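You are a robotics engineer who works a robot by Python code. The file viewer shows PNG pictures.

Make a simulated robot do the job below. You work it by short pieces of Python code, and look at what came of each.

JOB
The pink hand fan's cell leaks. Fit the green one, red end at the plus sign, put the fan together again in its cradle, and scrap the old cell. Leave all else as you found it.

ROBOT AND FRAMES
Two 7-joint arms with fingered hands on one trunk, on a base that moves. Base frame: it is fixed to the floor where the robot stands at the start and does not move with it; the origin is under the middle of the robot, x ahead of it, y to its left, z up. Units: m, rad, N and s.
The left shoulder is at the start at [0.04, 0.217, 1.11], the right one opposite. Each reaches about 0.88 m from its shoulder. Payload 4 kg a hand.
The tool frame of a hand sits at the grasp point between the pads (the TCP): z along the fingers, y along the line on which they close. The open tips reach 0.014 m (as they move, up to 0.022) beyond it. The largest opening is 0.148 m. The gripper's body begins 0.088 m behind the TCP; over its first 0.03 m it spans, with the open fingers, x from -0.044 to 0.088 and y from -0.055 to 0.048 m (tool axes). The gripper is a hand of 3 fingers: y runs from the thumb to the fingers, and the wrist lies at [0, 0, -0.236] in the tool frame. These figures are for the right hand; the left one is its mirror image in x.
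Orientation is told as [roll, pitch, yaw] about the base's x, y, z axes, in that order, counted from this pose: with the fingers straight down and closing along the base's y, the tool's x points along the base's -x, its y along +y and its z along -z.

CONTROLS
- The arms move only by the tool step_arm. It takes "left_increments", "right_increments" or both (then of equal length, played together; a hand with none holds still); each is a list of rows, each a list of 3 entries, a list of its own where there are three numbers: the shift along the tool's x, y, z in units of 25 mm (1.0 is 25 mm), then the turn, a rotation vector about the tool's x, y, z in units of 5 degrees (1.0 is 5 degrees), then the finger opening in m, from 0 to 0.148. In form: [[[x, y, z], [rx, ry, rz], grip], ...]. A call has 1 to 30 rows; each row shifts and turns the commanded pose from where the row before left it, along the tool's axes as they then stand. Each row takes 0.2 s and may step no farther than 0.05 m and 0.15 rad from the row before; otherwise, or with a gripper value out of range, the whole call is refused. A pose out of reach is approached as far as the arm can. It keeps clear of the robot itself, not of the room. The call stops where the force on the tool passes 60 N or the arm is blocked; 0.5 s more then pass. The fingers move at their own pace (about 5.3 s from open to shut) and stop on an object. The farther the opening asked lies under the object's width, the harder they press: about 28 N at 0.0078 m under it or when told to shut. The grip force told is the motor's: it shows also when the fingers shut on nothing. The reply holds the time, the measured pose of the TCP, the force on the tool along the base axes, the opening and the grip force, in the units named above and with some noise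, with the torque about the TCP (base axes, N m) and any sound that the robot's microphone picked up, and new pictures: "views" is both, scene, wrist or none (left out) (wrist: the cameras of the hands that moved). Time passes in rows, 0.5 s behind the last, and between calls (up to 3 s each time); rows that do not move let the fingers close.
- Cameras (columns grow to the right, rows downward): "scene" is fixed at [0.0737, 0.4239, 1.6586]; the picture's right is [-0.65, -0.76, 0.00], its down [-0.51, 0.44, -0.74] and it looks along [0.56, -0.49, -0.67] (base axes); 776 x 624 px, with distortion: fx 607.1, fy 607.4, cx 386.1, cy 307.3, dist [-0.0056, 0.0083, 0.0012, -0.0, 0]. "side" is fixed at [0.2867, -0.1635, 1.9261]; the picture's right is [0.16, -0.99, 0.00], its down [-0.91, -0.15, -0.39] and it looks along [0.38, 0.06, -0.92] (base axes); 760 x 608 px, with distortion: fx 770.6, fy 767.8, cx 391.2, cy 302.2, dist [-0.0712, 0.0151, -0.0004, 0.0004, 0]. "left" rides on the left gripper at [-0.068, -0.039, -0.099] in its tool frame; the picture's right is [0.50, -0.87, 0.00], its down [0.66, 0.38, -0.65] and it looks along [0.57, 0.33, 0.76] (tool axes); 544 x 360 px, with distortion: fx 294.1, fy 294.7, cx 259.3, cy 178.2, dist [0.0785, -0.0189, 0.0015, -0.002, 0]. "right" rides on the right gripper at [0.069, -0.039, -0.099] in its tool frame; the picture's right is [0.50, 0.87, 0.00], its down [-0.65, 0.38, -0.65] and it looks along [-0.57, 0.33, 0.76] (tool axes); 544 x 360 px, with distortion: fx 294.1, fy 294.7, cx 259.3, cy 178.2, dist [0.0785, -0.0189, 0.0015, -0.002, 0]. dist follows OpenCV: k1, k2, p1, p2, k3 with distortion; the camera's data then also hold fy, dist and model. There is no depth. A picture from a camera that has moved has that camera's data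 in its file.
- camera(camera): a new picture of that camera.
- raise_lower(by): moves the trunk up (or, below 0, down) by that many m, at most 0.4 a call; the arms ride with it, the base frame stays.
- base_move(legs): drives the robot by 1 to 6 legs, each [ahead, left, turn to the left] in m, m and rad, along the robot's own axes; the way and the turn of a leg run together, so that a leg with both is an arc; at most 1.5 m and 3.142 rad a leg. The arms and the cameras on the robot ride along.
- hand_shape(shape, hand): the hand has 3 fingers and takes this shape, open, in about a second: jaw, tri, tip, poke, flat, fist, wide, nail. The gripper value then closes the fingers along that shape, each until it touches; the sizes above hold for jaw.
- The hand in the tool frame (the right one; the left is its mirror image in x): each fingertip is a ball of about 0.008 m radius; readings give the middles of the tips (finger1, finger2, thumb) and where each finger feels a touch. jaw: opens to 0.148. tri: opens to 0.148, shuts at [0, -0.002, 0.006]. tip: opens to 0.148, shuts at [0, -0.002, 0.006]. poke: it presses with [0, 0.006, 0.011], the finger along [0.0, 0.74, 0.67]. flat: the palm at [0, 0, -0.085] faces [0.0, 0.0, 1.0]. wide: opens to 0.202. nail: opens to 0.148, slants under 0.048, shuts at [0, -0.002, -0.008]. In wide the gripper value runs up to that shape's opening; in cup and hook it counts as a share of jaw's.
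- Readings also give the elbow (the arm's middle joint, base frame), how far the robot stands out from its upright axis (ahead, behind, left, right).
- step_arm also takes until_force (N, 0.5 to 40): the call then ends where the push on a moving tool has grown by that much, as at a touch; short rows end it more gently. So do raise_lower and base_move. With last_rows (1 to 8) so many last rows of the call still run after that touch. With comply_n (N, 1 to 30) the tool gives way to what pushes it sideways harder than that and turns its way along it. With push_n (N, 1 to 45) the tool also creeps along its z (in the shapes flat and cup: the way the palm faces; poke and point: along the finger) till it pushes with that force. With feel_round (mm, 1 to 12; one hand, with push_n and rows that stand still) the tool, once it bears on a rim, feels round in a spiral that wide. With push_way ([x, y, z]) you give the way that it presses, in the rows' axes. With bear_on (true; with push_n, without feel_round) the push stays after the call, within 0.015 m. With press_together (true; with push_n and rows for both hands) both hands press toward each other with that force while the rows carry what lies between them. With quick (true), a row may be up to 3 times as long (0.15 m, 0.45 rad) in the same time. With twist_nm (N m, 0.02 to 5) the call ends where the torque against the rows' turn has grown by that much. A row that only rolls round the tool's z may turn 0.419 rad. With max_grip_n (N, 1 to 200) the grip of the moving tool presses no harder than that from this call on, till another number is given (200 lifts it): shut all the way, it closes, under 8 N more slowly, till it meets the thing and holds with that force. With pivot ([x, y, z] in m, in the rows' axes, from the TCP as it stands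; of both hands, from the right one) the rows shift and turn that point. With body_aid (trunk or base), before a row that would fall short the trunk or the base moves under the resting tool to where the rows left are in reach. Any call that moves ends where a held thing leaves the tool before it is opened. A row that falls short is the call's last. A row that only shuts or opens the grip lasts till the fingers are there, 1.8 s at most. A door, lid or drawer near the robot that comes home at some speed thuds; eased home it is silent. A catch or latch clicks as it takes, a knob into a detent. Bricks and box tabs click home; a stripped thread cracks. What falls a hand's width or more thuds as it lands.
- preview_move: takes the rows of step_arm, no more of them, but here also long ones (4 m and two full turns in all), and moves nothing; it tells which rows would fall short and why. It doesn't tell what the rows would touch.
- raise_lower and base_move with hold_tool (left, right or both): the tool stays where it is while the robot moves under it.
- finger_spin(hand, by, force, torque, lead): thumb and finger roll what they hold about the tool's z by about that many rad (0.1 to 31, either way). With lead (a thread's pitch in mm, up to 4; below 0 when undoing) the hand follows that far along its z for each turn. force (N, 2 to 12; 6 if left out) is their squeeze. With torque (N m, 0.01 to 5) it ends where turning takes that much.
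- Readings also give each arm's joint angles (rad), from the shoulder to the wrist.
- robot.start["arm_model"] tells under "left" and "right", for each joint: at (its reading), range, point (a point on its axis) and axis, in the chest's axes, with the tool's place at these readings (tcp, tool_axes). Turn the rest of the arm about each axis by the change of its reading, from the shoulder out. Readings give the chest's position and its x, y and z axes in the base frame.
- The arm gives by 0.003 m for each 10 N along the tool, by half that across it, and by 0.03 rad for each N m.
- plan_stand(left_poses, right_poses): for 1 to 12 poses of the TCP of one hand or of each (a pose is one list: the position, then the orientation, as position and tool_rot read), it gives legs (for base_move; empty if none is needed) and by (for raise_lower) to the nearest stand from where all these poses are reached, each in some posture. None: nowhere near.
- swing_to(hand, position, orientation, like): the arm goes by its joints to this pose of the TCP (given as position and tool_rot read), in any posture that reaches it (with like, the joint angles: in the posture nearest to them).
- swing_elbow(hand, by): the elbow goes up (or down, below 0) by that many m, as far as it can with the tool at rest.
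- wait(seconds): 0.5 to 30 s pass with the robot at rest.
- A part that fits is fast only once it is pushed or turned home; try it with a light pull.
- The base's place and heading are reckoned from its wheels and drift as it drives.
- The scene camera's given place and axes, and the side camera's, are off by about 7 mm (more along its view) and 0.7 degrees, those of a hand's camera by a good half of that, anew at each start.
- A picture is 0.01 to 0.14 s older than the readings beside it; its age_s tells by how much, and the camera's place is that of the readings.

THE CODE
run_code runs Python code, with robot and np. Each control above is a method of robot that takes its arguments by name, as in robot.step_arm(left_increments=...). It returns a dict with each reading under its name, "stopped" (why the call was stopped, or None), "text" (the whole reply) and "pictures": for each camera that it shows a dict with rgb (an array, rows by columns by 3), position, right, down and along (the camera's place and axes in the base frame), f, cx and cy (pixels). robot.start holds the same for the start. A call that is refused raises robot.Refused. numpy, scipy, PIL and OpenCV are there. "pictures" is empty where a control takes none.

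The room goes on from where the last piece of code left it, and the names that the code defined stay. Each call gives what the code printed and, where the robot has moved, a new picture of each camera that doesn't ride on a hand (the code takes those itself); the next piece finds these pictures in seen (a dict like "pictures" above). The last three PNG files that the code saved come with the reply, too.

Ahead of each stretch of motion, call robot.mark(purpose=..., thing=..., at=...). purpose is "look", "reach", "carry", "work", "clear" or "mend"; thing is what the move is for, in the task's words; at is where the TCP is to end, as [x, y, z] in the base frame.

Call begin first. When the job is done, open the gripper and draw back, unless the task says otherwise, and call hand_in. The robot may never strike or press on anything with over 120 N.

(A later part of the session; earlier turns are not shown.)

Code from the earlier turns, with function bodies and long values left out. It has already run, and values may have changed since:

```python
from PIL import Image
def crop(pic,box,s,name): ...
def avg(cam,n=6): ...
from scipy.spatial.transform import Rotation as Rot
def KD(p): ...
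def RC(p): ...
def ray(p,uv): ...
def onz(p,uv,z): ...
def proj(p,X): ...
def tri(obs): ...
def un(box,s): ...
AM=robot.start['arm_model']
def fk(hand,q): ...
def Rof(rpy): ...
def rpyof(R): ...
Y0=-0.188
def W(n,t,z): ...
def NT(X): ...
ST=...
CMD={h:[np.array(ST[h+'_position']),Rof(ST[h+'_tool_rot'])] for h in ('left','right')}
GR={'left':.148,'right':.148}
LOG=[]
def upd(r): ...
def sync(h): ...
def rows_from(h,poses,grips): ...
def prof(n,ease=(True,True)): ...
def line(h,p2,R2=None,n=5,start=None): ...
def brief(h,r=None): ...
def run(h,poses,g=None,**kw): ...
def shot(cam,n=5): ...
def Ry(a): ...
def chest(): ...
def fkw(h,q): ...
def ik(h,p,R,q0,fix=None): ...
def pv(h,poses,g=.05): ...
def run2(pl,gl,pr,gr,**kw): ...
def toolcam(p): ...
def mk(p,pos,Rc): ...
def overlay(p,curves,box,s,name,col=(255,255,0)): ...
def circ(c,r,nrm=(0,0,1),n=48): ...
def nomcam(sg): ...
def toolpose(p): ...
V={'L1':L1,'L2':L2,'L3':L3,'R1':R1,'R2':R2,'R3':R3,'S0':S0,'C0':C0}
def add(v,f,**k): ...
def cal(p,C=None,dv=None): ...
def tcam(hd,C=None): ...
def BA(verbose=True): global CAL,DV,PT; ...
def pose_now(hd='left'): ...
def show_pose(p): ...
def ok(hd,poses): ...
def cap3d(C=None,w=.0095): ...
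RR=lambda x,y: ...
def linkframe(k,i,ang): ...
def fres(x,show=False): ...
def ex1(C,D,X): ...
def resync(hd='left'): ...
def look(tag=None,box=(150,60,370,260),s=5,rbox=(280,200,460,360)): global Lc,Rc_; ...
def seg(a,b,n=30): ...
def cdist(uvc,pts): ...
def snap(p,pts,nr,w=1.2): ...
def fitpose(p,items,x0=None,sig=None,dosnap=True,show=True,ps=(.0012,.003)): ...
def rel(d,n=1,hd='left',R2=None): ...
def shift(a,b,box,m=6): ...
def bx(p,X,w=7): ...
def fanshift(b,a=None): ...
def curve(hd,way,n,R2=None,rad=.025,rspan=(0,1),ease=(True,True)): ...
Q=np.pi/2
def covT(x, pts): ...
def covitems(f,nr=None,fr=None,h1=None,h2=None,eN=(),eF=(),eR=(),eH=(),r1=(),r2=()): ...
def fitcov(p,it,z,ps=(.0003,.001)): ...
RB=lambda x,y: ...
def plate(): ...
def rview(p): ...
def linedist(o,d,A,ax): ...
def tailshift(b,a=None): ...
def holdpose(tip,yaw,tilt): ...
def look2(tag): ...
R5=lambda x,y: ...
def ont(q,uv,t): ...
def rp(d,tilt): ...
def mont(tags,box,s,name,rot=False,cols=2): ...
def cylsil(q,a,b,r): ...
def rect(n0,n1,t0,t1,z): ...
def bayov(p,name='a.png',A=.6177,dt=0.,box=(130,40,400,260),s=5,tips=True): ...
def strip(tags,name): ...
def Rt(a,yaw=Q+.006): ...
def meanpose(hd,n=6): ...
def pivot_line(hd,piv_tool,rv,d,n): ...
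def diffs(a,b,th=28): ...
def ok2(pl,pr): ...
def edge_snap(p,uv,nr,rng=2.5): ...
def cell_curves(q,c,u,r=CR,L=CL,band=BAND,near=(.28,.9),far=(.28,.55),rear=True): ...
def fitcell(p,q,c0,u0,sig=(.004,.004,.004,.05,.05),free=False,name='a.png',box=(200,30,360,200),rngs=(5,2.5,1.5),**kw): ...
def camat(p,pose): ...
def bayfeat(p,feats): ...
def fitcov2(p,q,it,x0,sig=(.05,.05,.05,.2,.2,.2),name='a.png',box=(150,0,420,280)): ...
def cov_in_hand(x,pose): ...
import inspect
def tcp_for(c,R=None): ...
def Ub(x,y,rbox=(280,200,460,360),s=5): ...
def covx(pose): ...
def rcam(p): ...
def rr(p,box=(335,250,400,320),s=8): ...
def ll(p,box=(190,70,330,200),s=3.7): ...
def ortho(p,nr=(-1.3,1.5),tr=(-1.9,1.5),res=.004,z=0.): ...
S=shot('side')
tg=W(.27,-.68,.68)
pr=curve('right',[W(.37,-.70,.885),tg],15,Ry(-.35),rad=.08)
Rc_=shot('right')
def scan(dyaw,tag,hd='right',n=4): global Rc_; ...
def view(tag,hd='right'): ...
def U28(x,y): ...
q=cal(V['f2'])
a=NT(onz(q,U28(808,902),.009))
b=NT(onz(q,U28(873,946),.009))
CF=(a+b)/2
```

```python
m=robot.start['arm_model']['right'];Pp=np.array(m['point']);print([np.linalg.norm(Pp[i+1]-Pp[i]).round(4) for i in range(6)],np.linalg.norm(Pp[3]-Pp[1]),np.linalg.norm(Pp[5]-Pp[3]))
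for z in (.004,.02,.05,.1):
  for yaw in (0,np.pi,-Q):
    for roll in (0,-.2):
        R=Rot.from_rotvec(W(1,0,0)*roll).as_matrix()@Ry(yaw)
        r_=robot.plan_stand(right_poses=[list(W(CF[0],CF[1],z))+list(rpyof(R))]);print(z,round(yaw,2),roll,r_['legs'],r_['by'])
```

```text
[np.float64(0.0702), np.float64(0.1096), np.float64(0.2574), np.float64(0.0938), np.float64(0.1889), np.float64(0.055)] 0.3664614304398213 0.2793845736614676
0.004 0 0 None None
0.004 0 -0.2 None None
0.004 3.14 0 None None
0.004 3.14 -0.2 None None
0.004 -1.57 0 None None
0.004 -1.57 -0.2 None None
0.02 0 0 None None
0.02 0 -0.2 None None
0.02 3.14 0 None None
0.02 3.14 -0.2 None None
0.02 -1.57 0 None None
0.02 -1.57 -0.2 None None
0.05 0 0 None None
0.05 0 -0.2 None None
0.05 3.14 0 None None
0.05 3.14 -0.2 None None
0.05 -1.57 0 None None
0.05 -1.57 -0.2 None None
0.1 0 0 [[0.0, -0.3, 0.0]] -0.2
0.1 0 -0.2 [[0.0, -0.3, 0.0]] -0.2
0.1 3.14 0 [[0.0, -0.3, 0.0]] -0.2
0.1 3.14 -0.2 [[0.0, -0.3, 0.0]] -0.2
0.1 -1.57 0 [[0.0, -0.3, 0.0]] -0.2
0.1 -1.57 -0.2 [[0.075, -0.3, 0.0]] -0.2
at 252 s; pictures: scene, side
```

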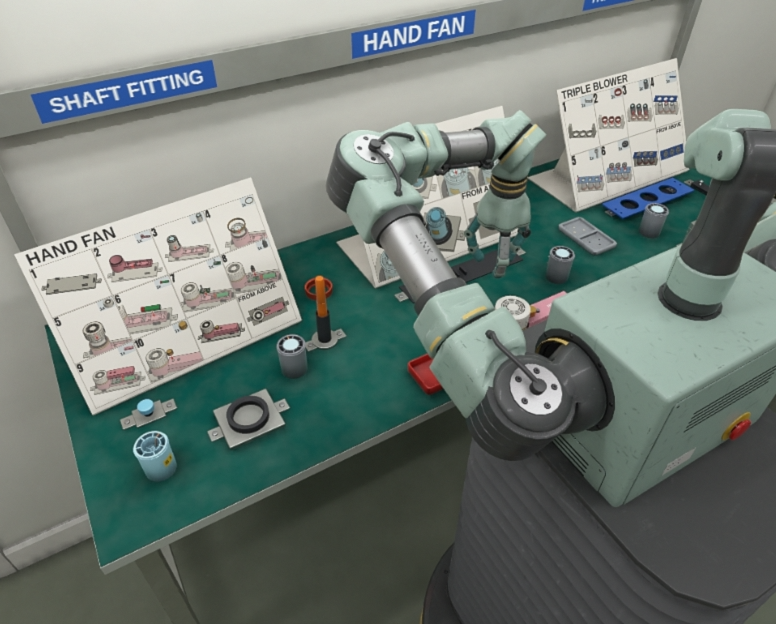

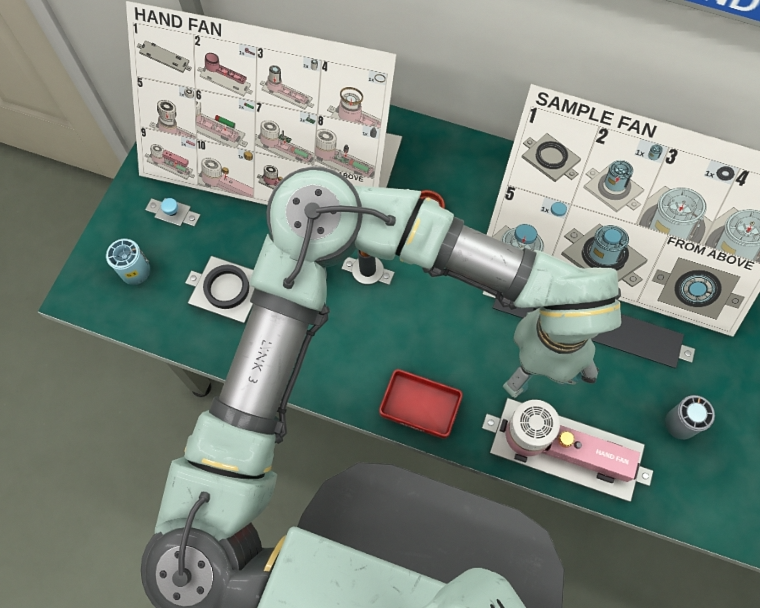

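```python
for dt in (.26,.28,.30):
  for z in (.284,.27):
    pr=line('right',W(.2916,-.793+dt,z),Ry(-.06),20)
    print(dt,z,robot.preview_move(right_increments=rows_from('right',pr,[.046]*len(pr)))['text'].split('\n')[0])
    q_,e=ik('right',pr[-1][0],pr[-1][1],np.array(ST['right_joint angles']));print('   ',q_.round(2),e,NT(fkw('right',q_)[2][3]))
for tg,via,yaw in ((W(.27,.46,.80),W(.50,.30,.99),.6),(W(.25,.48,.85),W(.50,.30,.99),1.0)):
    pl=curve('left',[via,tg],22,Ry(yaw),rad=.12)
    print(robot.preview_move(left_increments=rows_from('left',pl,[.046]*len(pl)))['text'].split('\n')[0])
    q_=np.array(ST['left_joint angles'])
    for p_,R_ in pl[::3]+[pl[-1]]:
        q_,e=ik('left',p_,R_,q_);print('   ',NT(p_).round(2),q_.round(2),round(e,3),NT(fkw('left',q_)[2][3]).round(2))
```

```text
0.26 0.284 every row is in reach
    [ 2.97  2.55  2.14  0.74  0.89 -0.24 -1.17] 2.682263850473099e-06 [ 0.2499 -0.522   0.7956]
0.26 0.27 every row is in reach
    [ 2.97  2.57  2.12  0.71  0.79 -0.18 -1.09] 0.1042434754838728 [ 0.2489 -0.5167  0.7928]
0.28 0.284 every row is in reach
    [ 2.97  2.55  2.1   0.8   0.64 -0.27 -0.87] 3.768166485519299e-06 [ 0.2485 -0.5214  0.7955]
0.28 0.27 every row is in reach
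    [ 2.97  2.57  2.09  0.76  0.59 -0.21 -0.84] 0.10089795094936349 [ 0.2479 -0.5162  0.7926]
0.3 0.284 every row is in reach
    [ 2.95  2.57  2.13  0.86  0.52 -0.33 -0.74] 4.183639826740572e-06 [ 0.2427 -0.5167  0.7936]
0.3 0.27 every row is in reach
    [ 2.97  2.57  2.05  0.81  0.43 -0.25 -0.64] 0.10704875887211363 [ 0.247  -0.5158  0.7925]
every row is in reach
    [ 0.65 -0.16  0.96] [ 1.91  0.13 -1.71  1.78 -1.78  1.7  -0.48] 0.0 [0.63 0.11 1.23]
    [ 0.62 -0.06  0.97] [ 1.95  0.43 -1.7   2.12 -1.78  1.71 -0.36] 0.0 [0.61 0.22 1.23]
    [0.58 0.06 0.97] [ 2.02  0.8  -1.73  2.36 -1.78  1.77 -0.42] 0.0 [0.54 0.33 1.23]
    [0.54 0.17 0.98] [ 2.16  1.21 -1.81  2.45 -1.84  1.98 -0.73] 0.0 [0.42 0.43 1.19]
    [0.49 0.28 0.97] [ 2.14  1.63 -1.7   2.42 -2.16  2.41 -1.28] 0.0 [0.3  0.46 1.11]
    [0.41 0.36 0.92] [ 1.89  2.03 -1.57  2.41 -2.34  2.38 -1.63] 0.0 [0.16 0.43 1.07]
    [0.33 0.42 0.85] [ 1.84  2.36 -1.71  2.3  -2.43  2.16 -1.85] 0.0 [0.06 0.37 1.04]
    [0.27 0.46 0.8 ] [ 1.86  2.51 -1.81  2.12 -2.47  2.   -2.01] 0.0 [0.02 0.33 1.03]
    [0.27 0.46 0.8 ] [ 1.86  2.51 -1.81  2.12 -2.47  2.   -2.01] 0.0 [0.02 0.33 1.03]
every row is in reach
    [ 0.65 -0.16  0.96] [ 1.91  0.13 -1.71  1.78 -1.78  1.7  -0.47] 0.0 [0.63 0.11 1.23]
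    [ 0.62 -0.06  0.97] [ 1.94  0.43 -1.69  2.12 -1.79  1.72 -0.3 ] 0.0 [0.61 0.22 1.23]
    [0.58 0.06 0.97] [ 2.02  0.8  -1.72  2.36 -1.78  1.78 -0.3 ] 0.0 [0.54 0.34 1.23]
    [0.54 0.18 0.98] [ 2.15  1.21 -1.79  2.45 -1.85  1.99 -0.56] 0.0 [0.42 0.43 1.19]
    [0.49 0.29 0.98] [ 2.13  1.63 -1.67  2.42 -2.17  2.44 -1.07] 0.0 [0.29 0.46 1.11]
    [0.41 0.37 0.94] [ 1.85  2.04 -1.46  2.38 -2.34  2.46 -1.41] 0.0 [0.15 0.43 1.08]
    [0.32 0.43 0.89] [ 1.8   2.37 -1.55  2.25 -2.42  2.28 -1.63] 0.0 [0.05 0.37 1.06]
    [0.25 0.48 0.85] [ 1.8   2.51 -1.63  2.06 -2.44  2.14 -1.77] 0.0 [0.02 0.33 1.05]
    [0.25 0.48 0.85] [ 1.8   2.51 -1.63  2.06 -2.44  2.14 -1.77] 0.0 [0.02 0.33 1.05]
at 252 s; pictures: scene, side
```

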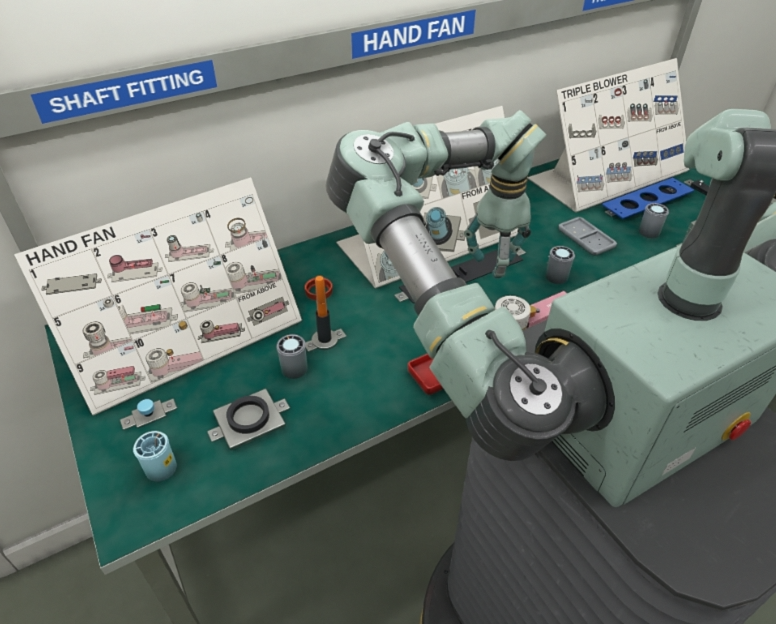

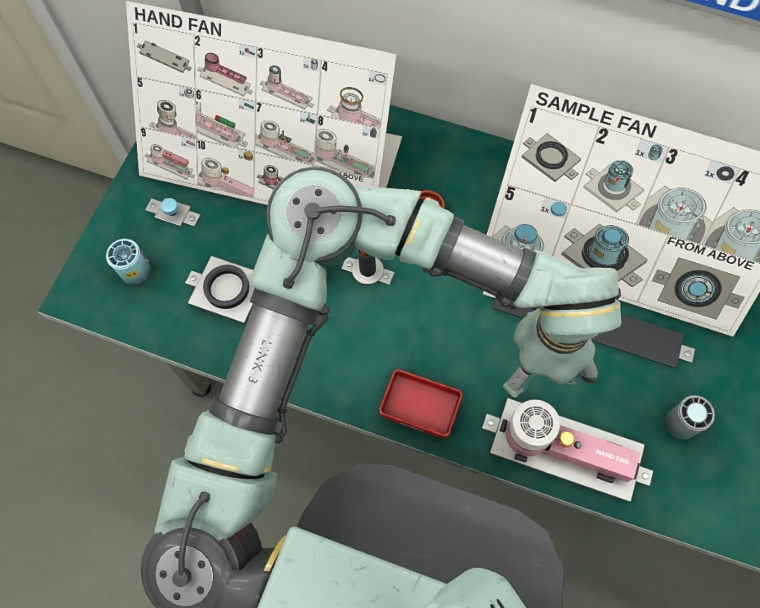

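```python
rg=np.array(AM['right']['range']);qn=np.array(ST['right_joint angles'])
rng=np.random.default_rng(0);sols=[]
for i in range(80):
    q0=np.array([rng.uniform(-.6,.6),rng.uniform(0,.7),rng.uniform(-1,2),rng.uniform(.6,1.2),rng.uniform(-2.5,2.5),rng.uniform(-.8,.8),rng.uniform(-2.5,2.5)])
    q_,e=ik('right',W(.2916,-.793+.28,.276),Ry(-.06),q0)
    if e<1e-3: sols.append((np.min(np.minimum(q_-rg[:,0],rg[:,1]-q_)),q_))
sols.sort(key=lambda a:np.abs(a[1]-qn).sum())
for m_,q_ in sols[:25]: print(round(m_,2),q_.round(2),NT(fkw('right',q_)[2][3]).round(3))
```

```text
0.18 [ 0.17  0.02  2.13  0.72  2.68  0.76 -0.5 ] [ 0.336 -0.373  0.749]
0.19 [ 0.18  0.03  2.15  0.72  2.67  0.76 -0.51] [ 0.337 -0.374  0.749]
0.2 [ 0.18  0.03  2.17  0.72  2.67  0.76 -0.52] [ 0.338 -0.374  0.75 ]
0.24 [ 0.22  0.06  2.32  0.72  2.6   0.74 -0.62] [ 0.349 -0.383  0.752]
0.23 [ 0.23  0.06  2.34  0.72  2.6   0.73 -0.63] [ 0.35  -0.384  0.752]
0.17 [ 0.24  0.08  2.39  0.72  2.58  0.72 -0.66] [ 0.353 -0.387  0.753]
0.07 [ 0.26  0.1   2.49  0.72  2.54  0.7  -0.72] [ 0.358 -0.394  0.755]
0.0 [ 0.05 -0.02  1.71  0.72  2.86  0.8  -0.23] [ 0.302 -0.36   0.745]
0.0 [ 0.05 -0.02  1.71  0.72  2.86  0.8  -0.23] [ 0.302 -0.36   0.745]
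0.0 [ 0.05 -0.02  1.71  0.72  2.86  0.8  -0.23] [ 0.302 -0.36   0.745]
0.0 [ 0.05 -0.02  1.71  0.72  2.86  0.8  -0.23] [ 0.302 -0.36   0.745]
0.0 [ 0.05 -0.02  1.71  0.72  2.86  0.8  -0.23] [ 0.302 -0.36   0.745]
0.68 [-0.06  0.59 -1.38  0.72  0.42 -0.16 -0.43] [ 0.276 -0.517  0.791]
0.68 [-0.15  0.56 -1.07  0.72  0.74 -0.23 -0.98] [ 0.255 -0.51   0.789]
0.68 [-0.19  0.54 -0.93  0.72  0.81 -0.26 -1.15] [ 0.246 -0.505  0.787]
0.68 [-0.19  0.53 -0.9   0.72  0.82 -0.27 -1.17] [ 0.245 -0.505  0.787]
0.68 [-0.21  0.52 -0.83  0.72  0.84 -0.29 -1.25] [ 0.24  -0.501  0.786]
0.68 [-0.22  0.51 -0.79  0.72  0.85 -0.3  -1.29] [ 0.238 -0.5    0.785]
0.68 [-0.25  0.48 -0.63  0.72  0.87 -0.35 -1.43] [ 0.229 -0.491  0.783]
0.68 [-0.27  0.46 -0.57  0.72  0.87 -0.37 -1.48] [ 0.226 -0.488  0.782]
0.68 [-0.27  0.46 -0.55  0.72  0.87 -0.38 -1.49] [ 0.225 -0.487  0.782]
0.68 [-0.29  0.42 -0.4   0.72  0.86 -0.43 -1.61] [ 0.218 -0.477  0.779]
0.68 [-0.3   0.41 -0.37  0.72  0.86 -0.43 -1.63] [ 0.217 -0.475  0.778]
0.68 [-0.3   0.41 -0.37  0.72  0.86 -0.44 -1.63] [ 0.217 -0.474  0.778]
0.68 [-0.31  0.34 -0.15  0.72  0.83 -0.5  -1.78] [ 0.21  -0.458  0.773]
at 252 s; pictures: none, as the robot has not moved
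```

```python
for dn in (0,.06,.12):
  for dt in (.26,.30):
    pr=line('right',W(.2916+dn,-.793+dt,.32),Ry(-.06),15)
    pr+= [(W(.2916+dn,-.793+dt,z),Ry(-.06)) for z in np.arange(.31,.185,-.01)]
    print(dn,dt,robot.preview_move(right_increments=rows_from('right',pr,[.046]*len(pr)))['text'].split('\n')[0])
print({16+i:round(z,2) for i,z in enumerate(np.arange(.31,.185,-.01))})
```

```text
0 0.26 right hand would fall short: row 22, 23, 24, 25, 26, 27, 28 (row 22: the arm is stretched; short by 0.008 m and 0.0 rad; the last pose is in reach with the trunk moved by -0.15 m; with body_aid the robot looks for a place from which the rows are in reach)
0 0.3 right hand would fall short: row 23, 24, 25, 26, 27, 28 (row 23: the arm is stretched; short by 0.007 m and 0.0 rad; the last pose is in reach with the trunk moved by -0.15 m; with body_aid the robot looks for a place from which the rows are in reach)
0.06 0.26 right hand would fall short: row 22, 23, 24, 25, 26, 27, 28 (row 22: the arm is stretched; short by 0.011 m and 0.0 rad; the last pose is in reach with the trunk moved by -0.15 m; with body_aid the robot looks for a place from which the rows are in reach)
0.06 0.3 right hand would fall short: row 23, 24, 25, 26, 27, 28 (row 23: the arm is stretched; short by 0.009 m and 0.0 rad; the last pose is in reach with the trunk moved by -0.15 m; with body_aid the robot looks for a place from which the rows are in reach)
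0.12 0.26 right hand would fall short: row 21, 22, 23, 24, 25, 26, 27, 28 (row 21: the arm is stretched; short by 0.01 m and 0.0 rad; the last pose is in reach with the trunk moved by -0.15 m; with body_aid the robot looks for a place from which the rows are in reach)
0.12 0.3 right hand would fall short: row 22, 23, 24, 25, 26, 27, 28 (row 22: the arm is stretched; short by 0.008 m and 0.0 rad; the last pose is in reach with the trunk moved by -0.15 m; with body_aid the robot looks for a place from which the rows are in reach)
{16: np.float64(0.31), 17: np.float64(0.3), 18: np.float64(0.29), 19: np.float64(0.28), 20: np.float64(0.27), 21: np.float64(0.26), 22: np.float64(0.25), 23: np.float64(0.24), 24: np.float64(0.23), 25: np.float64(0.22), 26: np.float64(0.21), 27: np.float64(0.2), 28: np.float64(0.19)}
at 252 s; pictures: scene, side
```

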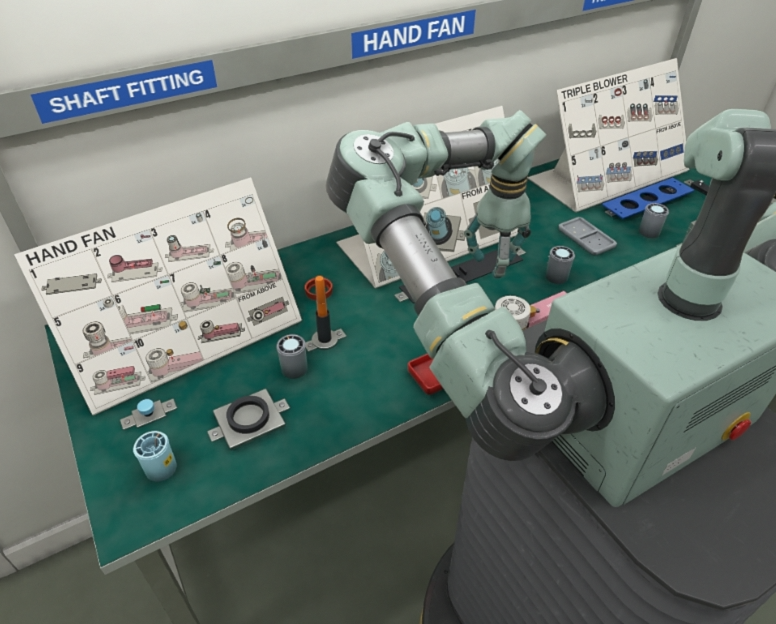

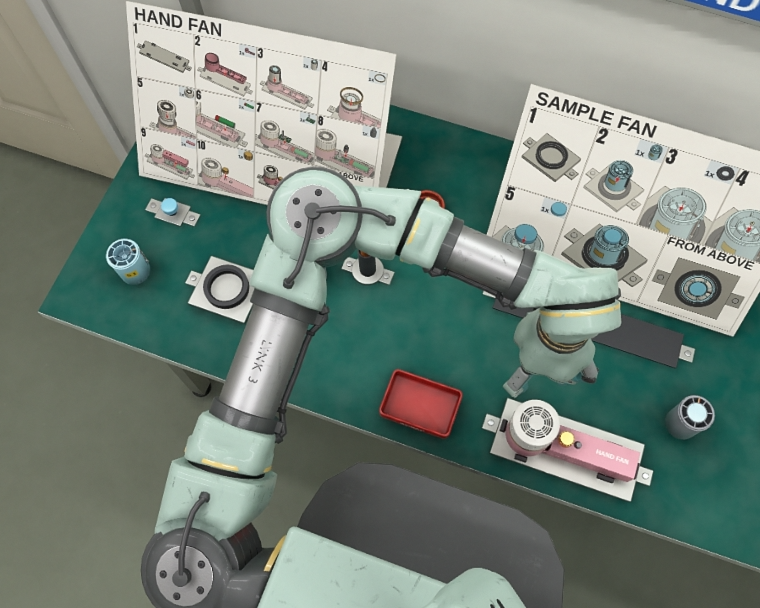

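```python
robot.mark(purpose='mend',thing='old cell',at=list(W(.2916,-.793,.004)))
r=upd(robot.hand_shape(shape='nail',hand='right'))
pl=curve('left',[W(.50,.28,.99),W(.30,.44,.86)],22,Ry(.6),rad=.12)
pr=line('right',W(.32,-.55,.56),Ry(-.06),22)
GR['right']=.046
ok2(pl,pr)
r=run2(pl,.08,pr,.046)
for h in ('left','right'): print(h,ST[h+'_joint angles'],NT(ST[h+'_elbow']))
print(ST['stands out'],ST['trunk travel left (down, up)'])
```

```text
left t 261.4 ntz [0.3003 0.4389 0.8572] cmd [0.3  0.44 0.86] rot [-0.01, -0.007, 0.415] F [ 0.4 -0.   0.3] M [-0.    0.01  0.04] w 0.0797 gf 0.1 stop None
right t 261.4 ntz [ 0.3214 -0.5488  0.5603] cmd [ 0.32 -0.55  0.56] rot [-0.002, 0.005, -0.246] F [0.7 0.2 0.5] M [-0.    0.01 -0.01] w 0.0477 gf 0.0 stop None
    {"left joints allow a turn about the tool's z of": [1.396, -5.236], "right joints allow a turn about the tool's z of": [4.538, 0.0]}
left [1.819, 2.442, -1.644, 2.236, -2.421, 2.171, -1.937] [0.0383 0.3521 1.0461]
right [0.572, -0.127, 2.101, 2.094, 2.021, 2.054, -1.262] [ 0.4755 -0.3175  0.7949]
[0.302, 0.282, 0.635, 0.507] [-0.282, 0.224]
at 261 s; pictures: scene, side
```

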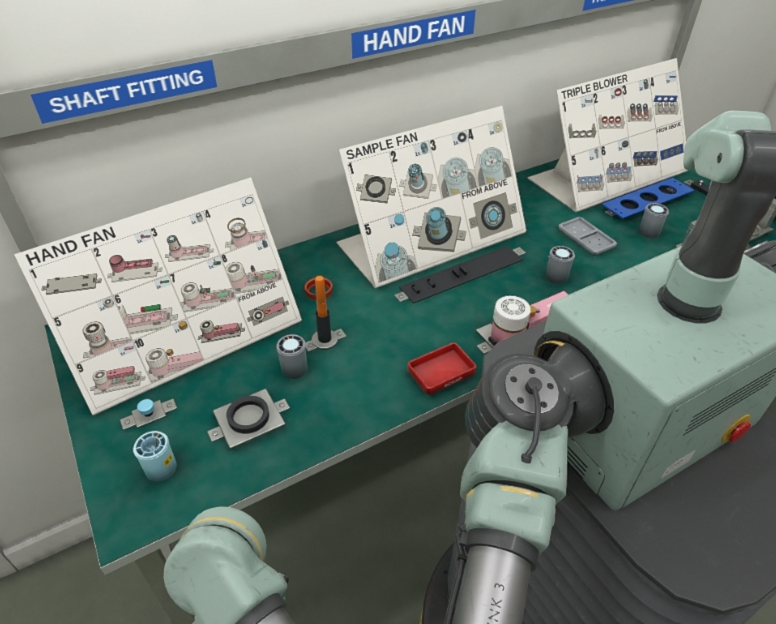

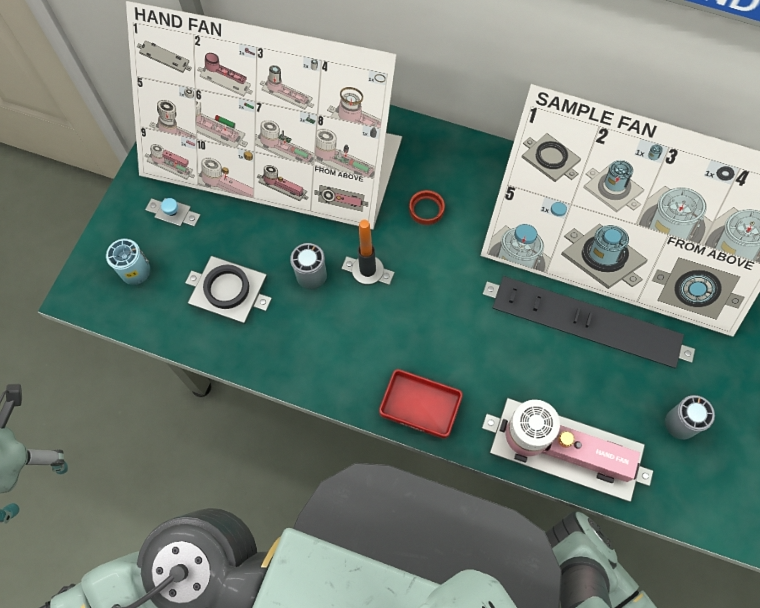

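```python
S2=shot('side')
Image.fromarray(np.vstack([np.array(Image.fromarray(p['rgb']).crop((470,385,740,560)).resize((1080,700),Image.BICUBIC)) for p in (S,S2)])).save('c.png')
r=upd(robot.base_move(legs=[[-.05,-.29,0]]))
print(r['stopped'],r['robot x, y, heading'],NT(r['right_position']),NT(r['right_elbow']),r['stands out'],r.get('heard'))
if not r['stopped']:
    r=upd(robot.raise_lower(by=-.275))
    print(r['stopped'],NT(r['right_position']),r['right_tool_rot'],NT(r['right_elbow']),r['trunk travel left (down, up)'],r.get('heard'))
view('f3')
```

```text
None [0.1193, -0.4448, -0.184] [ 0.2724 -0.8433  0.5605] [ 0.4331 -0.6222  0.8013] [0.313, 0.281, 0.635, 0.506] None
None [ 0.2713 -0.8444  0.4759] [-0.003, 0.002, -0.242] [ 0.438  -0.6193  0.7197] [-0.196, 0.309] None
at 267 s; pictures: scene, side, c.png, a.png, b.png
```

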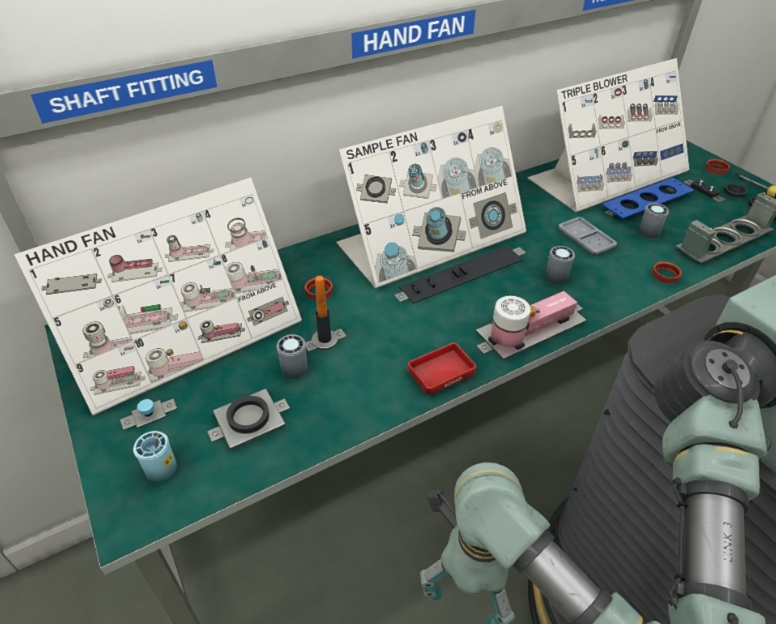

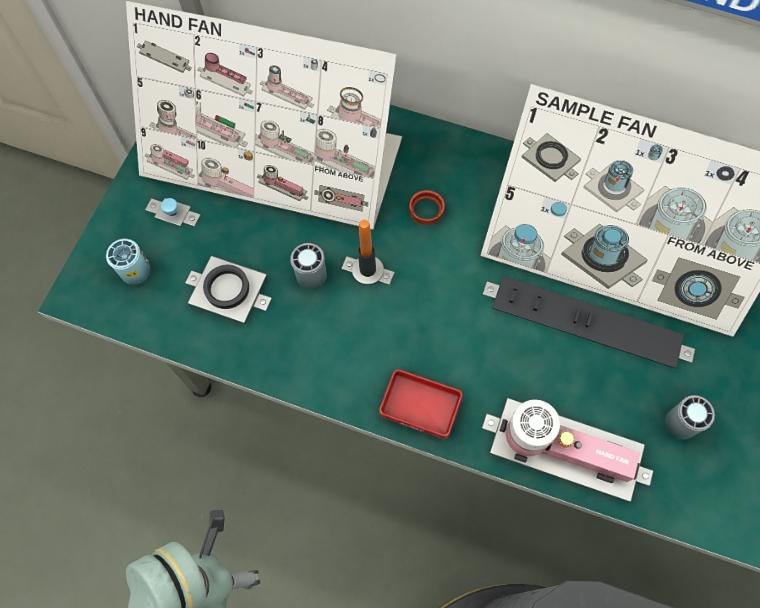

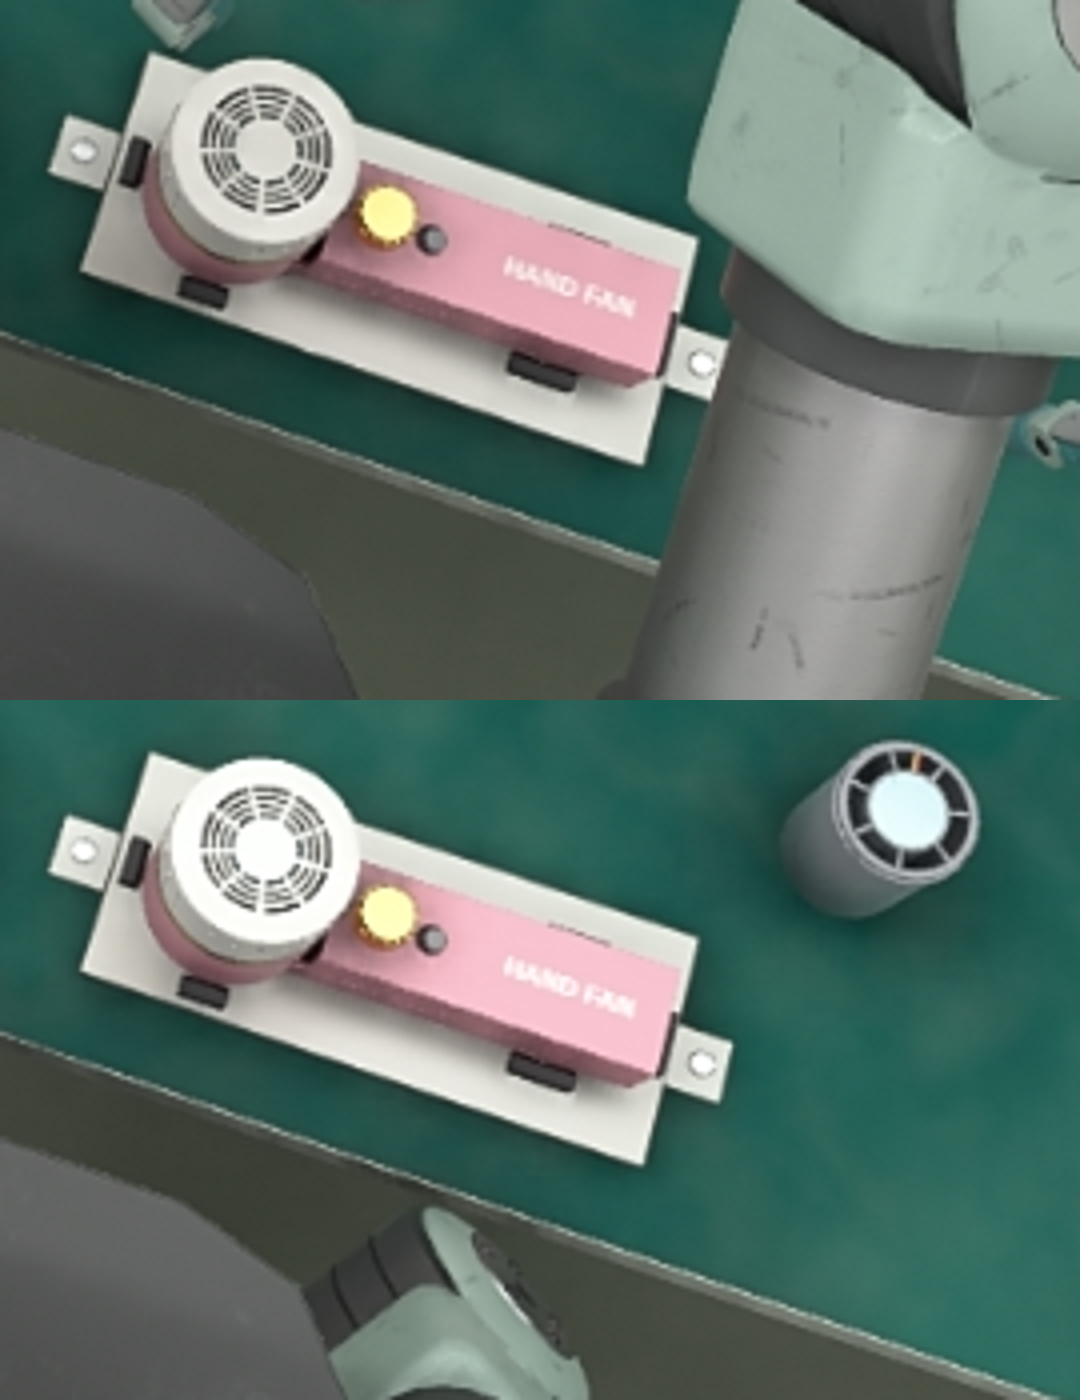

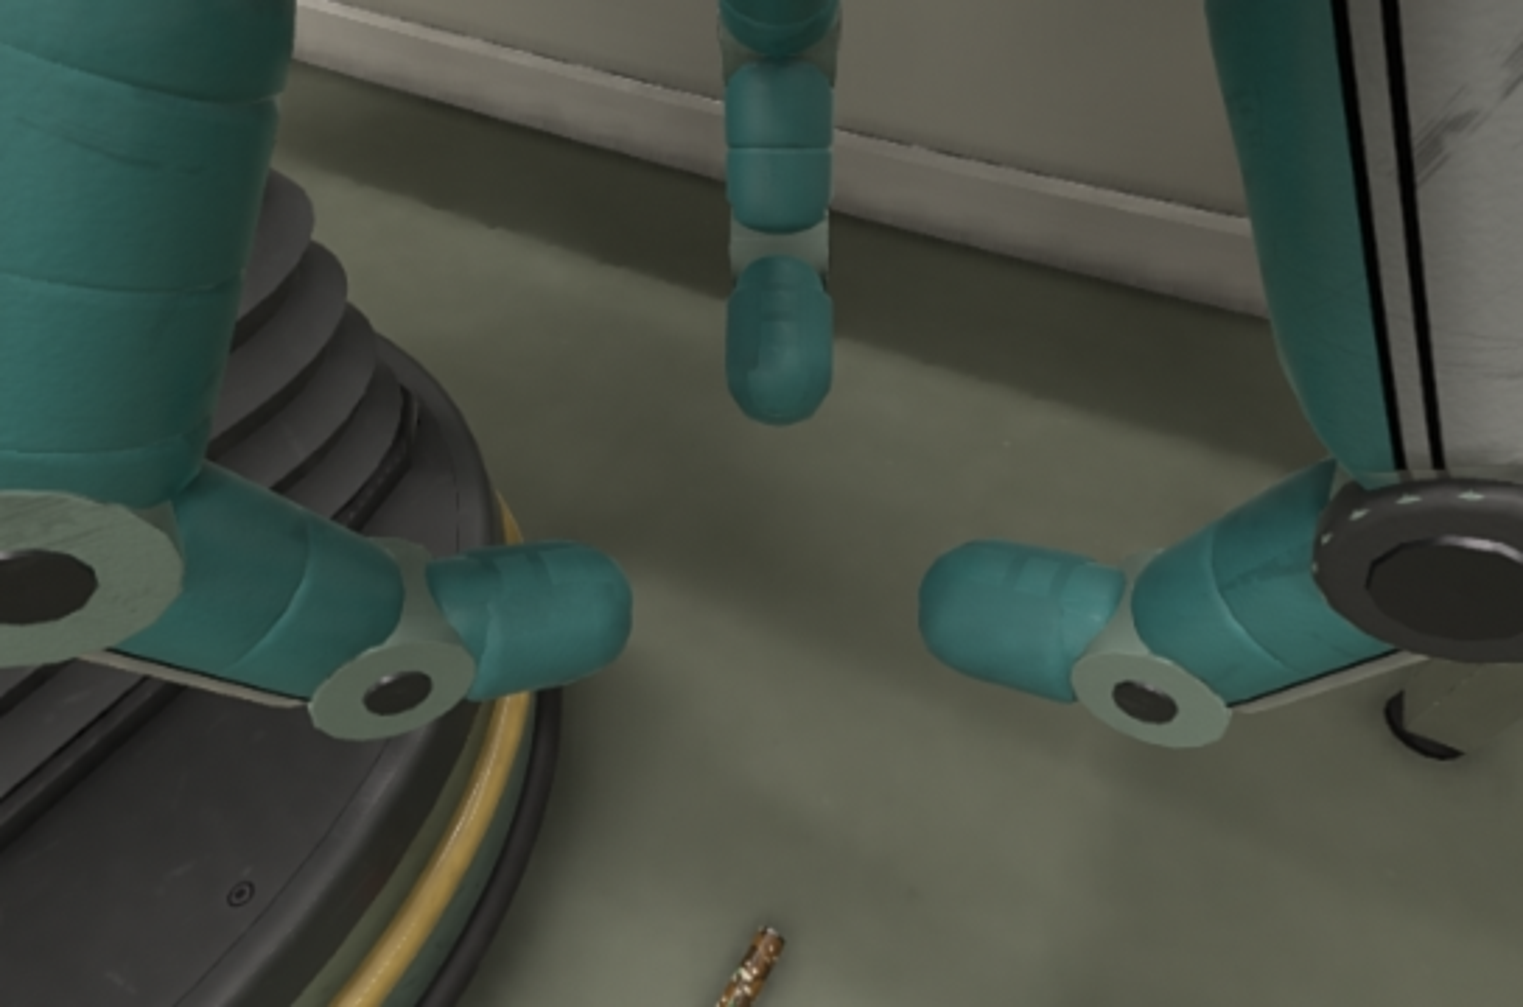

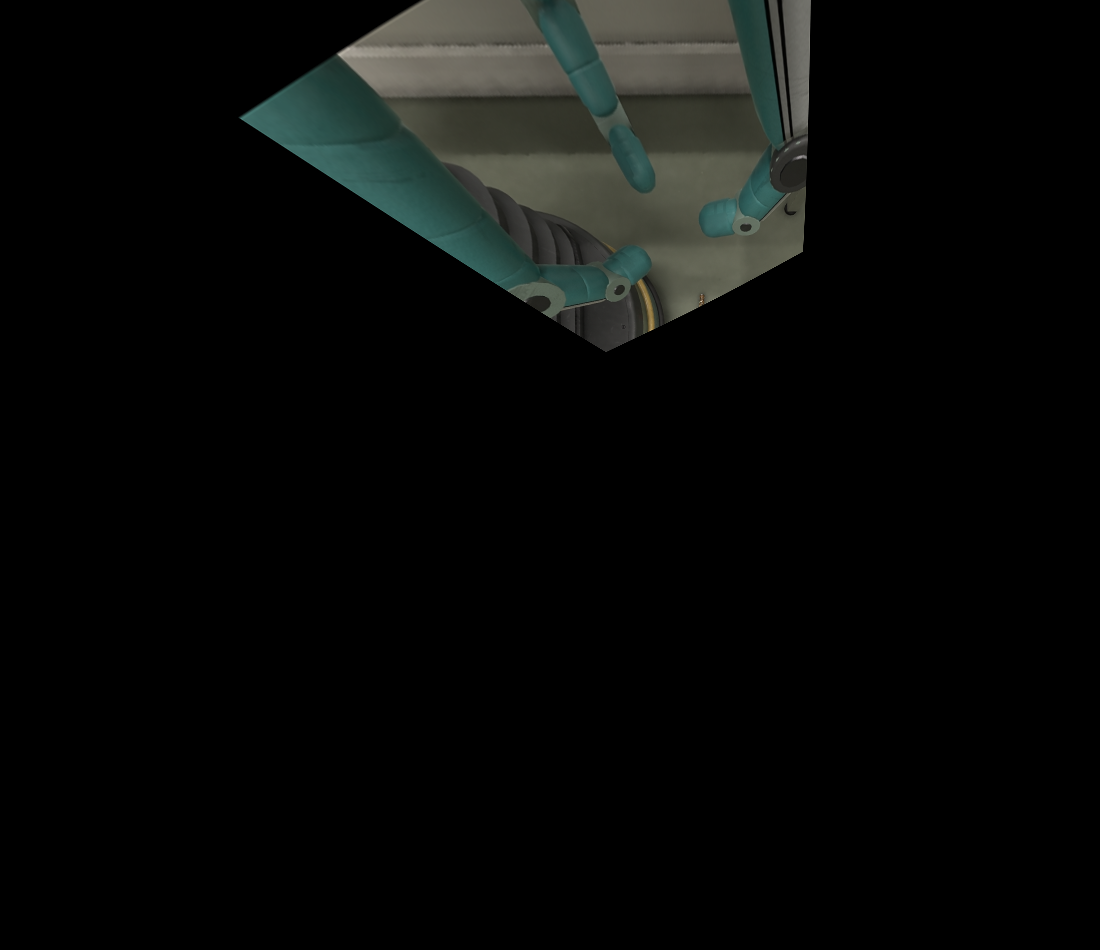

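```python
print(r['text'])
```

```text
time: 266.5
left_position: [0.2724, 0.0965, 0.7739]
left_tool_rot: [-0.009, -0.001, 0.417]
left_contact_force: [0.4, -0.4, -0.6]
left_moment: [0.01, 0.04, 0.0]
left_grip_width: 0.0797
left_grasp_force: 0.0
left_shape: jaw
left_fingertips: [[-0.0413, 0.0231, 0.0062], [0.0415, 0.0237, 0.0068], [0.0002, -0.0477, 0.0061]]
left_joint angles: [1.822, 2.436, -1.644, 2.232, -2.426, 2.183, -1.944]
left_elbow: [-0.0004, 0.0616, 0.9631]
right_position: [0.1087, -0.8802, 0.4759]
right_tool_rot: [-0.003, 0.002, -0.242]
right_contact_force: [0.4, 0.3, 1.0]
right_moment: [0.03, 0.0, 0.04]
right_grip_width: 0.0477
right_grasp_force: 0.1
right_shape: nail
right_fingertips: [[0.0262, 0.0152, -0.0086], [-0.0269, 0.0159, -0.0083], [-0.0012, -0.0314, -0.0079]]
right_joint angles: [0.609, -0.105, 2.143, 2.094, 2.018, 2.019, -1.29]
right_elbow: [0.3145, -0.6902, 0.7197]
right hand out of reach, approached as far as the arm can: row 1 (row 1: the arm would meet the robot's body; short by 0.189 m and 0.0 rad)
trunk travel left (down, up): [-0.196, 0.309]
robot x, y, heading: [0.1194, -0.4447, -0.184]
stands out: [0.313, 0.281, 0.635, 0.507]
chest position: [0.1187, -0.4446, 1.0265]
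chest axes: [[0.9835, -0.1808, -0.0008], [0.1808, 0.9835, -0.0011], [0.001, 0.0009, 1.0]]
at 267 s; pictures: none, as the robot has not moved
```

```python
CMD['right']=[np.array(ST['right_position']),Ry(-.06+.002)];CMD['left']=[np.array(ST['left_position']),Rof(ST['left_tool_rot'])]
r=run('right',ok('right',line('right',W(.290,-.800,.27),Ry(-.06),8)))
print(ST['right_joint angles'],NT(ST['right_elbow']),ST['trunk travel left (down, up)'])
r=upd(robot.raise_lower(by=-.19))
print(r['stopped'],NT(r['right_position']),r['right_tool_rot'],r['right_joint angles'],NT(r['right_elbow']),r['trunk travel left (down, up)'],r.get('heard'),[l for l in r['text'].split('\n') if 'reach' in l])
view('f4')
```

```text
right t 268.6 ntz [ 0.2901 -0.7993  0.2694] cmd [ 0.29 -0.8   0.27] rot [-0.001, 0.002, -0.244] F [-0.7 -0.   0.3] M [ 0.   -0.01  0.01] w 0.0477 gf 0.1 stop None
    {"right joints allow a turn about the tool's z of": [4.014, 0.0]}
[0.536, -0.037, 2.447, 1.306, 2.461, 1.049, -0.901] [ 0.4055 -0.6394  0.6984] [-0.196, 0.309]
None [ 0.2904 -0.7997  0.0807] [-0.001, 0.002, -0.242] [0.538, -0.04, 2.445, 1.316, 2.461, 1.058, -0.906] [ 0.408  -0.6371  0.5107] [-0.006, 0.499] None []
at 271 s; pictures: scene, side, a.png, b.png
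```

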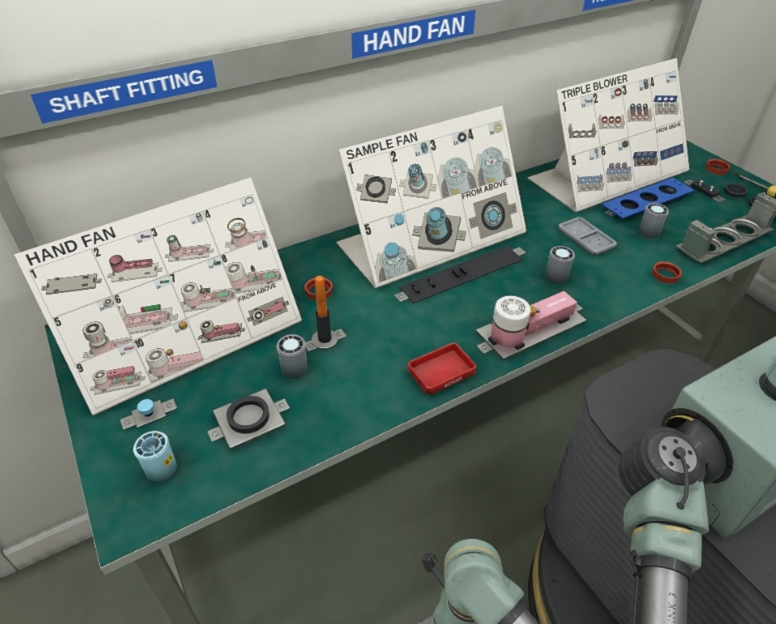

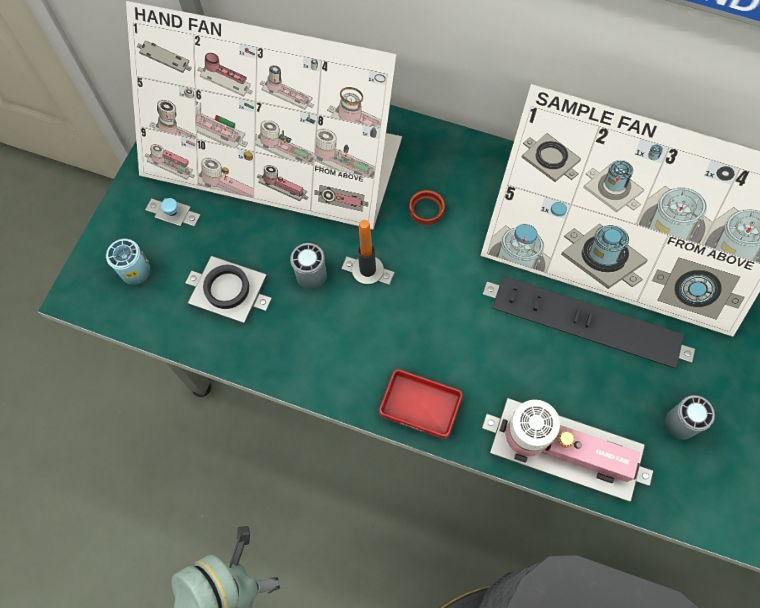

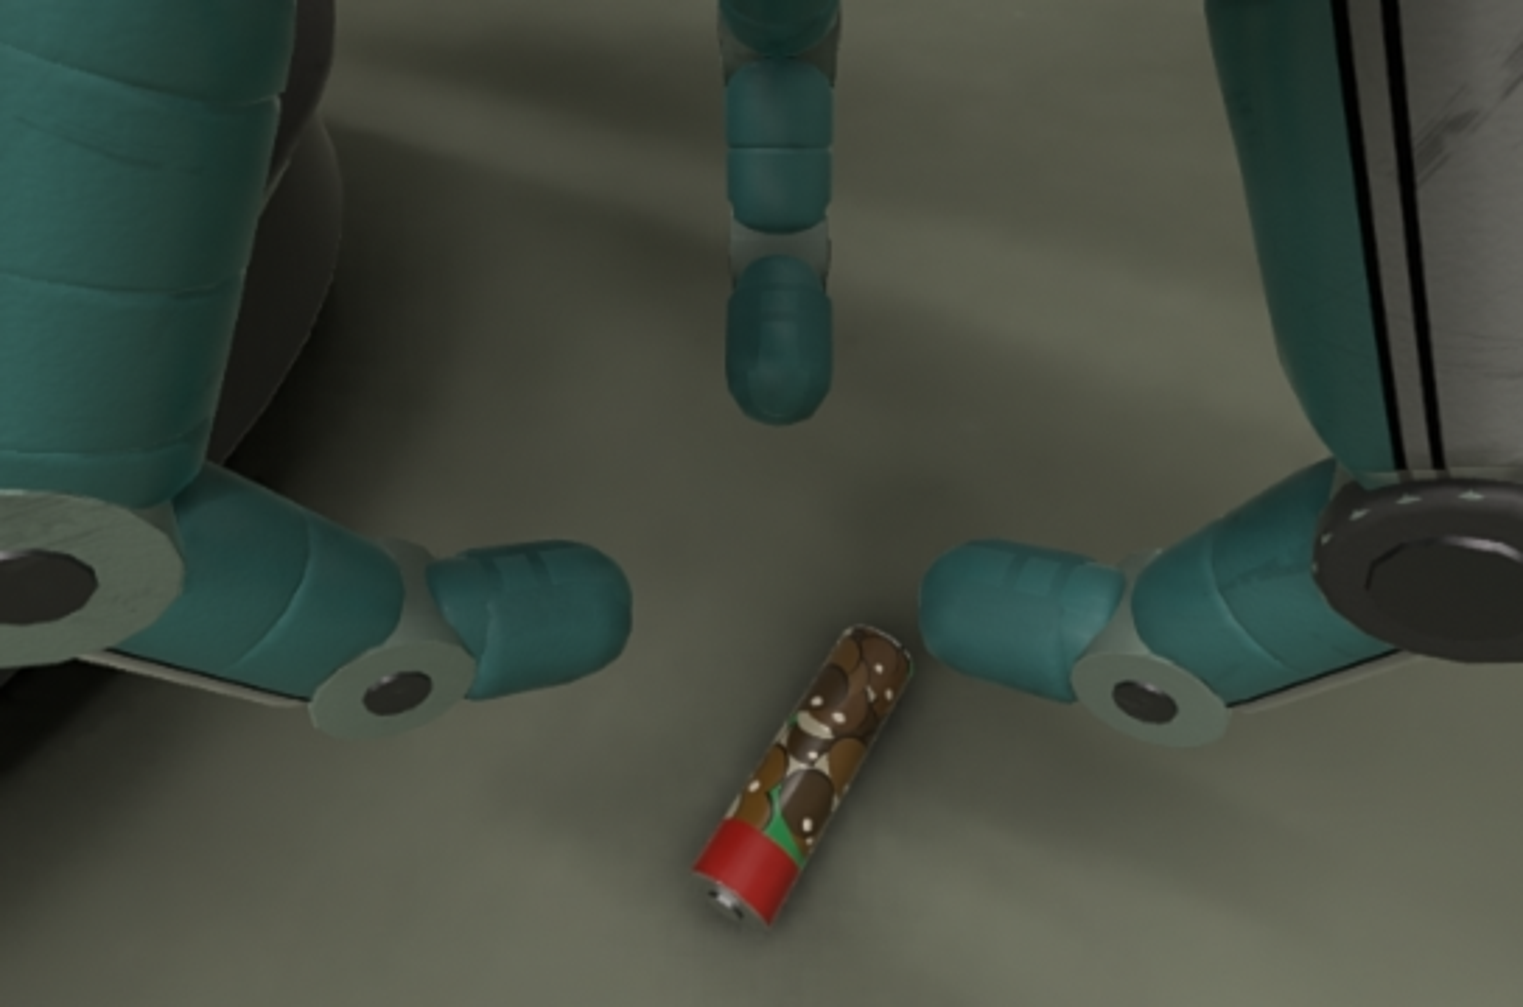

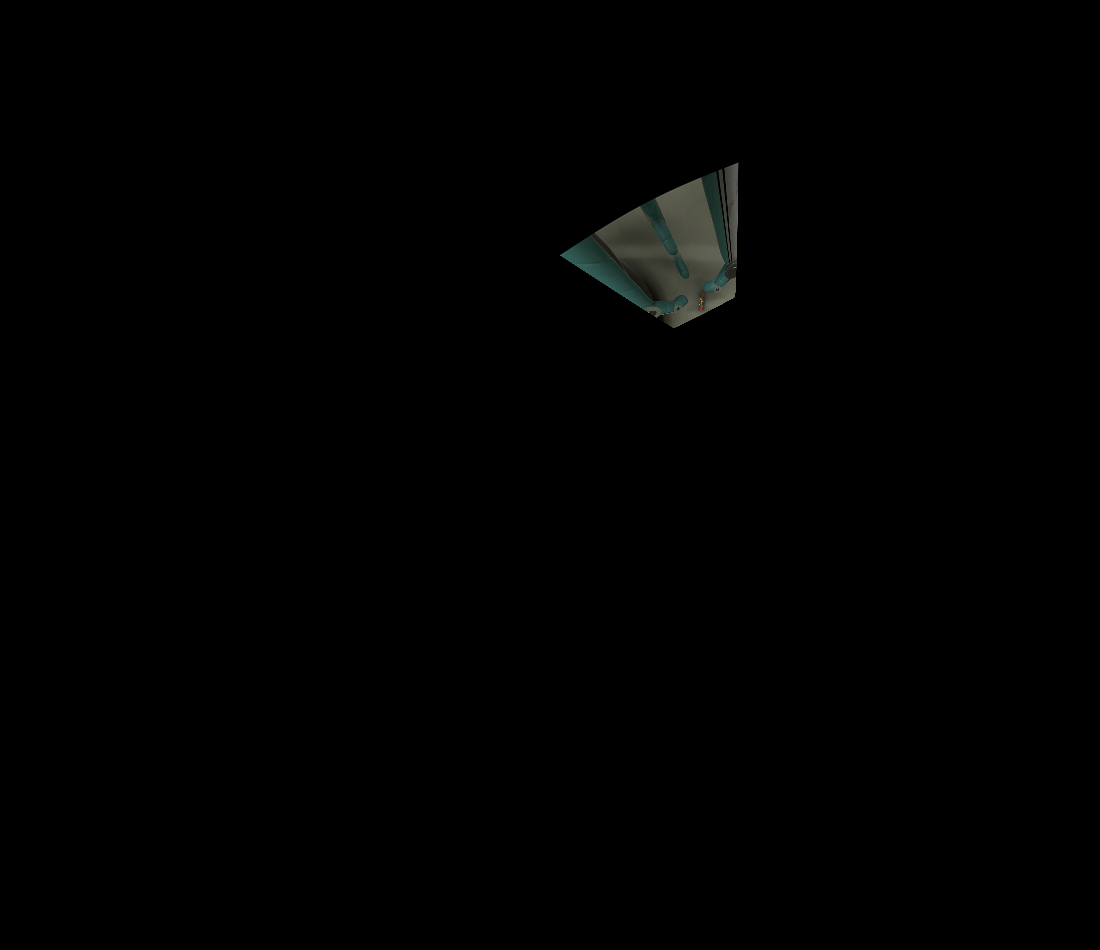

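```python
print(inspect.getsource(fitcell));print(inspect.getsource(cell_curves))
CMD['right']=[W(.2902,-.7999,.0803),Ry(-.058)];CMD['left']=[np.array(ST['left_position']),Rof(ST['left_tool_rot'])]
q=cal(V['f4'])
P_=[NT(onz(q,U28(*a),.009)) for a in ((693,871),(770,927),(843,630),(913,668))]
print(np.array(P_));e0=(P_[0]+P_[1])/2;e1=(P_[2]+P_[3])/2;print(e0,e1,(e0+e1)/2,np.linalg.norm(e1-e0),np.arctan2(*(e1-e0)[1::-1]))
for e in LOG:
    if 178<e['time']<185: print(e['time'],NT(e['left_position']),e['left_fingertips'],e.get('left_touch'),e['left_grip_width'])
```

```text
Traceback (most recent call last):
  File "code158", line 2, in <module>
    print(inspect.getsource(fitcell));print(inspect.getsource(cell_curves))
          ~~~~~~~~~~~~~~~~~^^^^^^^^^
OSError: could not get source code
at 271 s; pictures: none, as the robot has not moved
```

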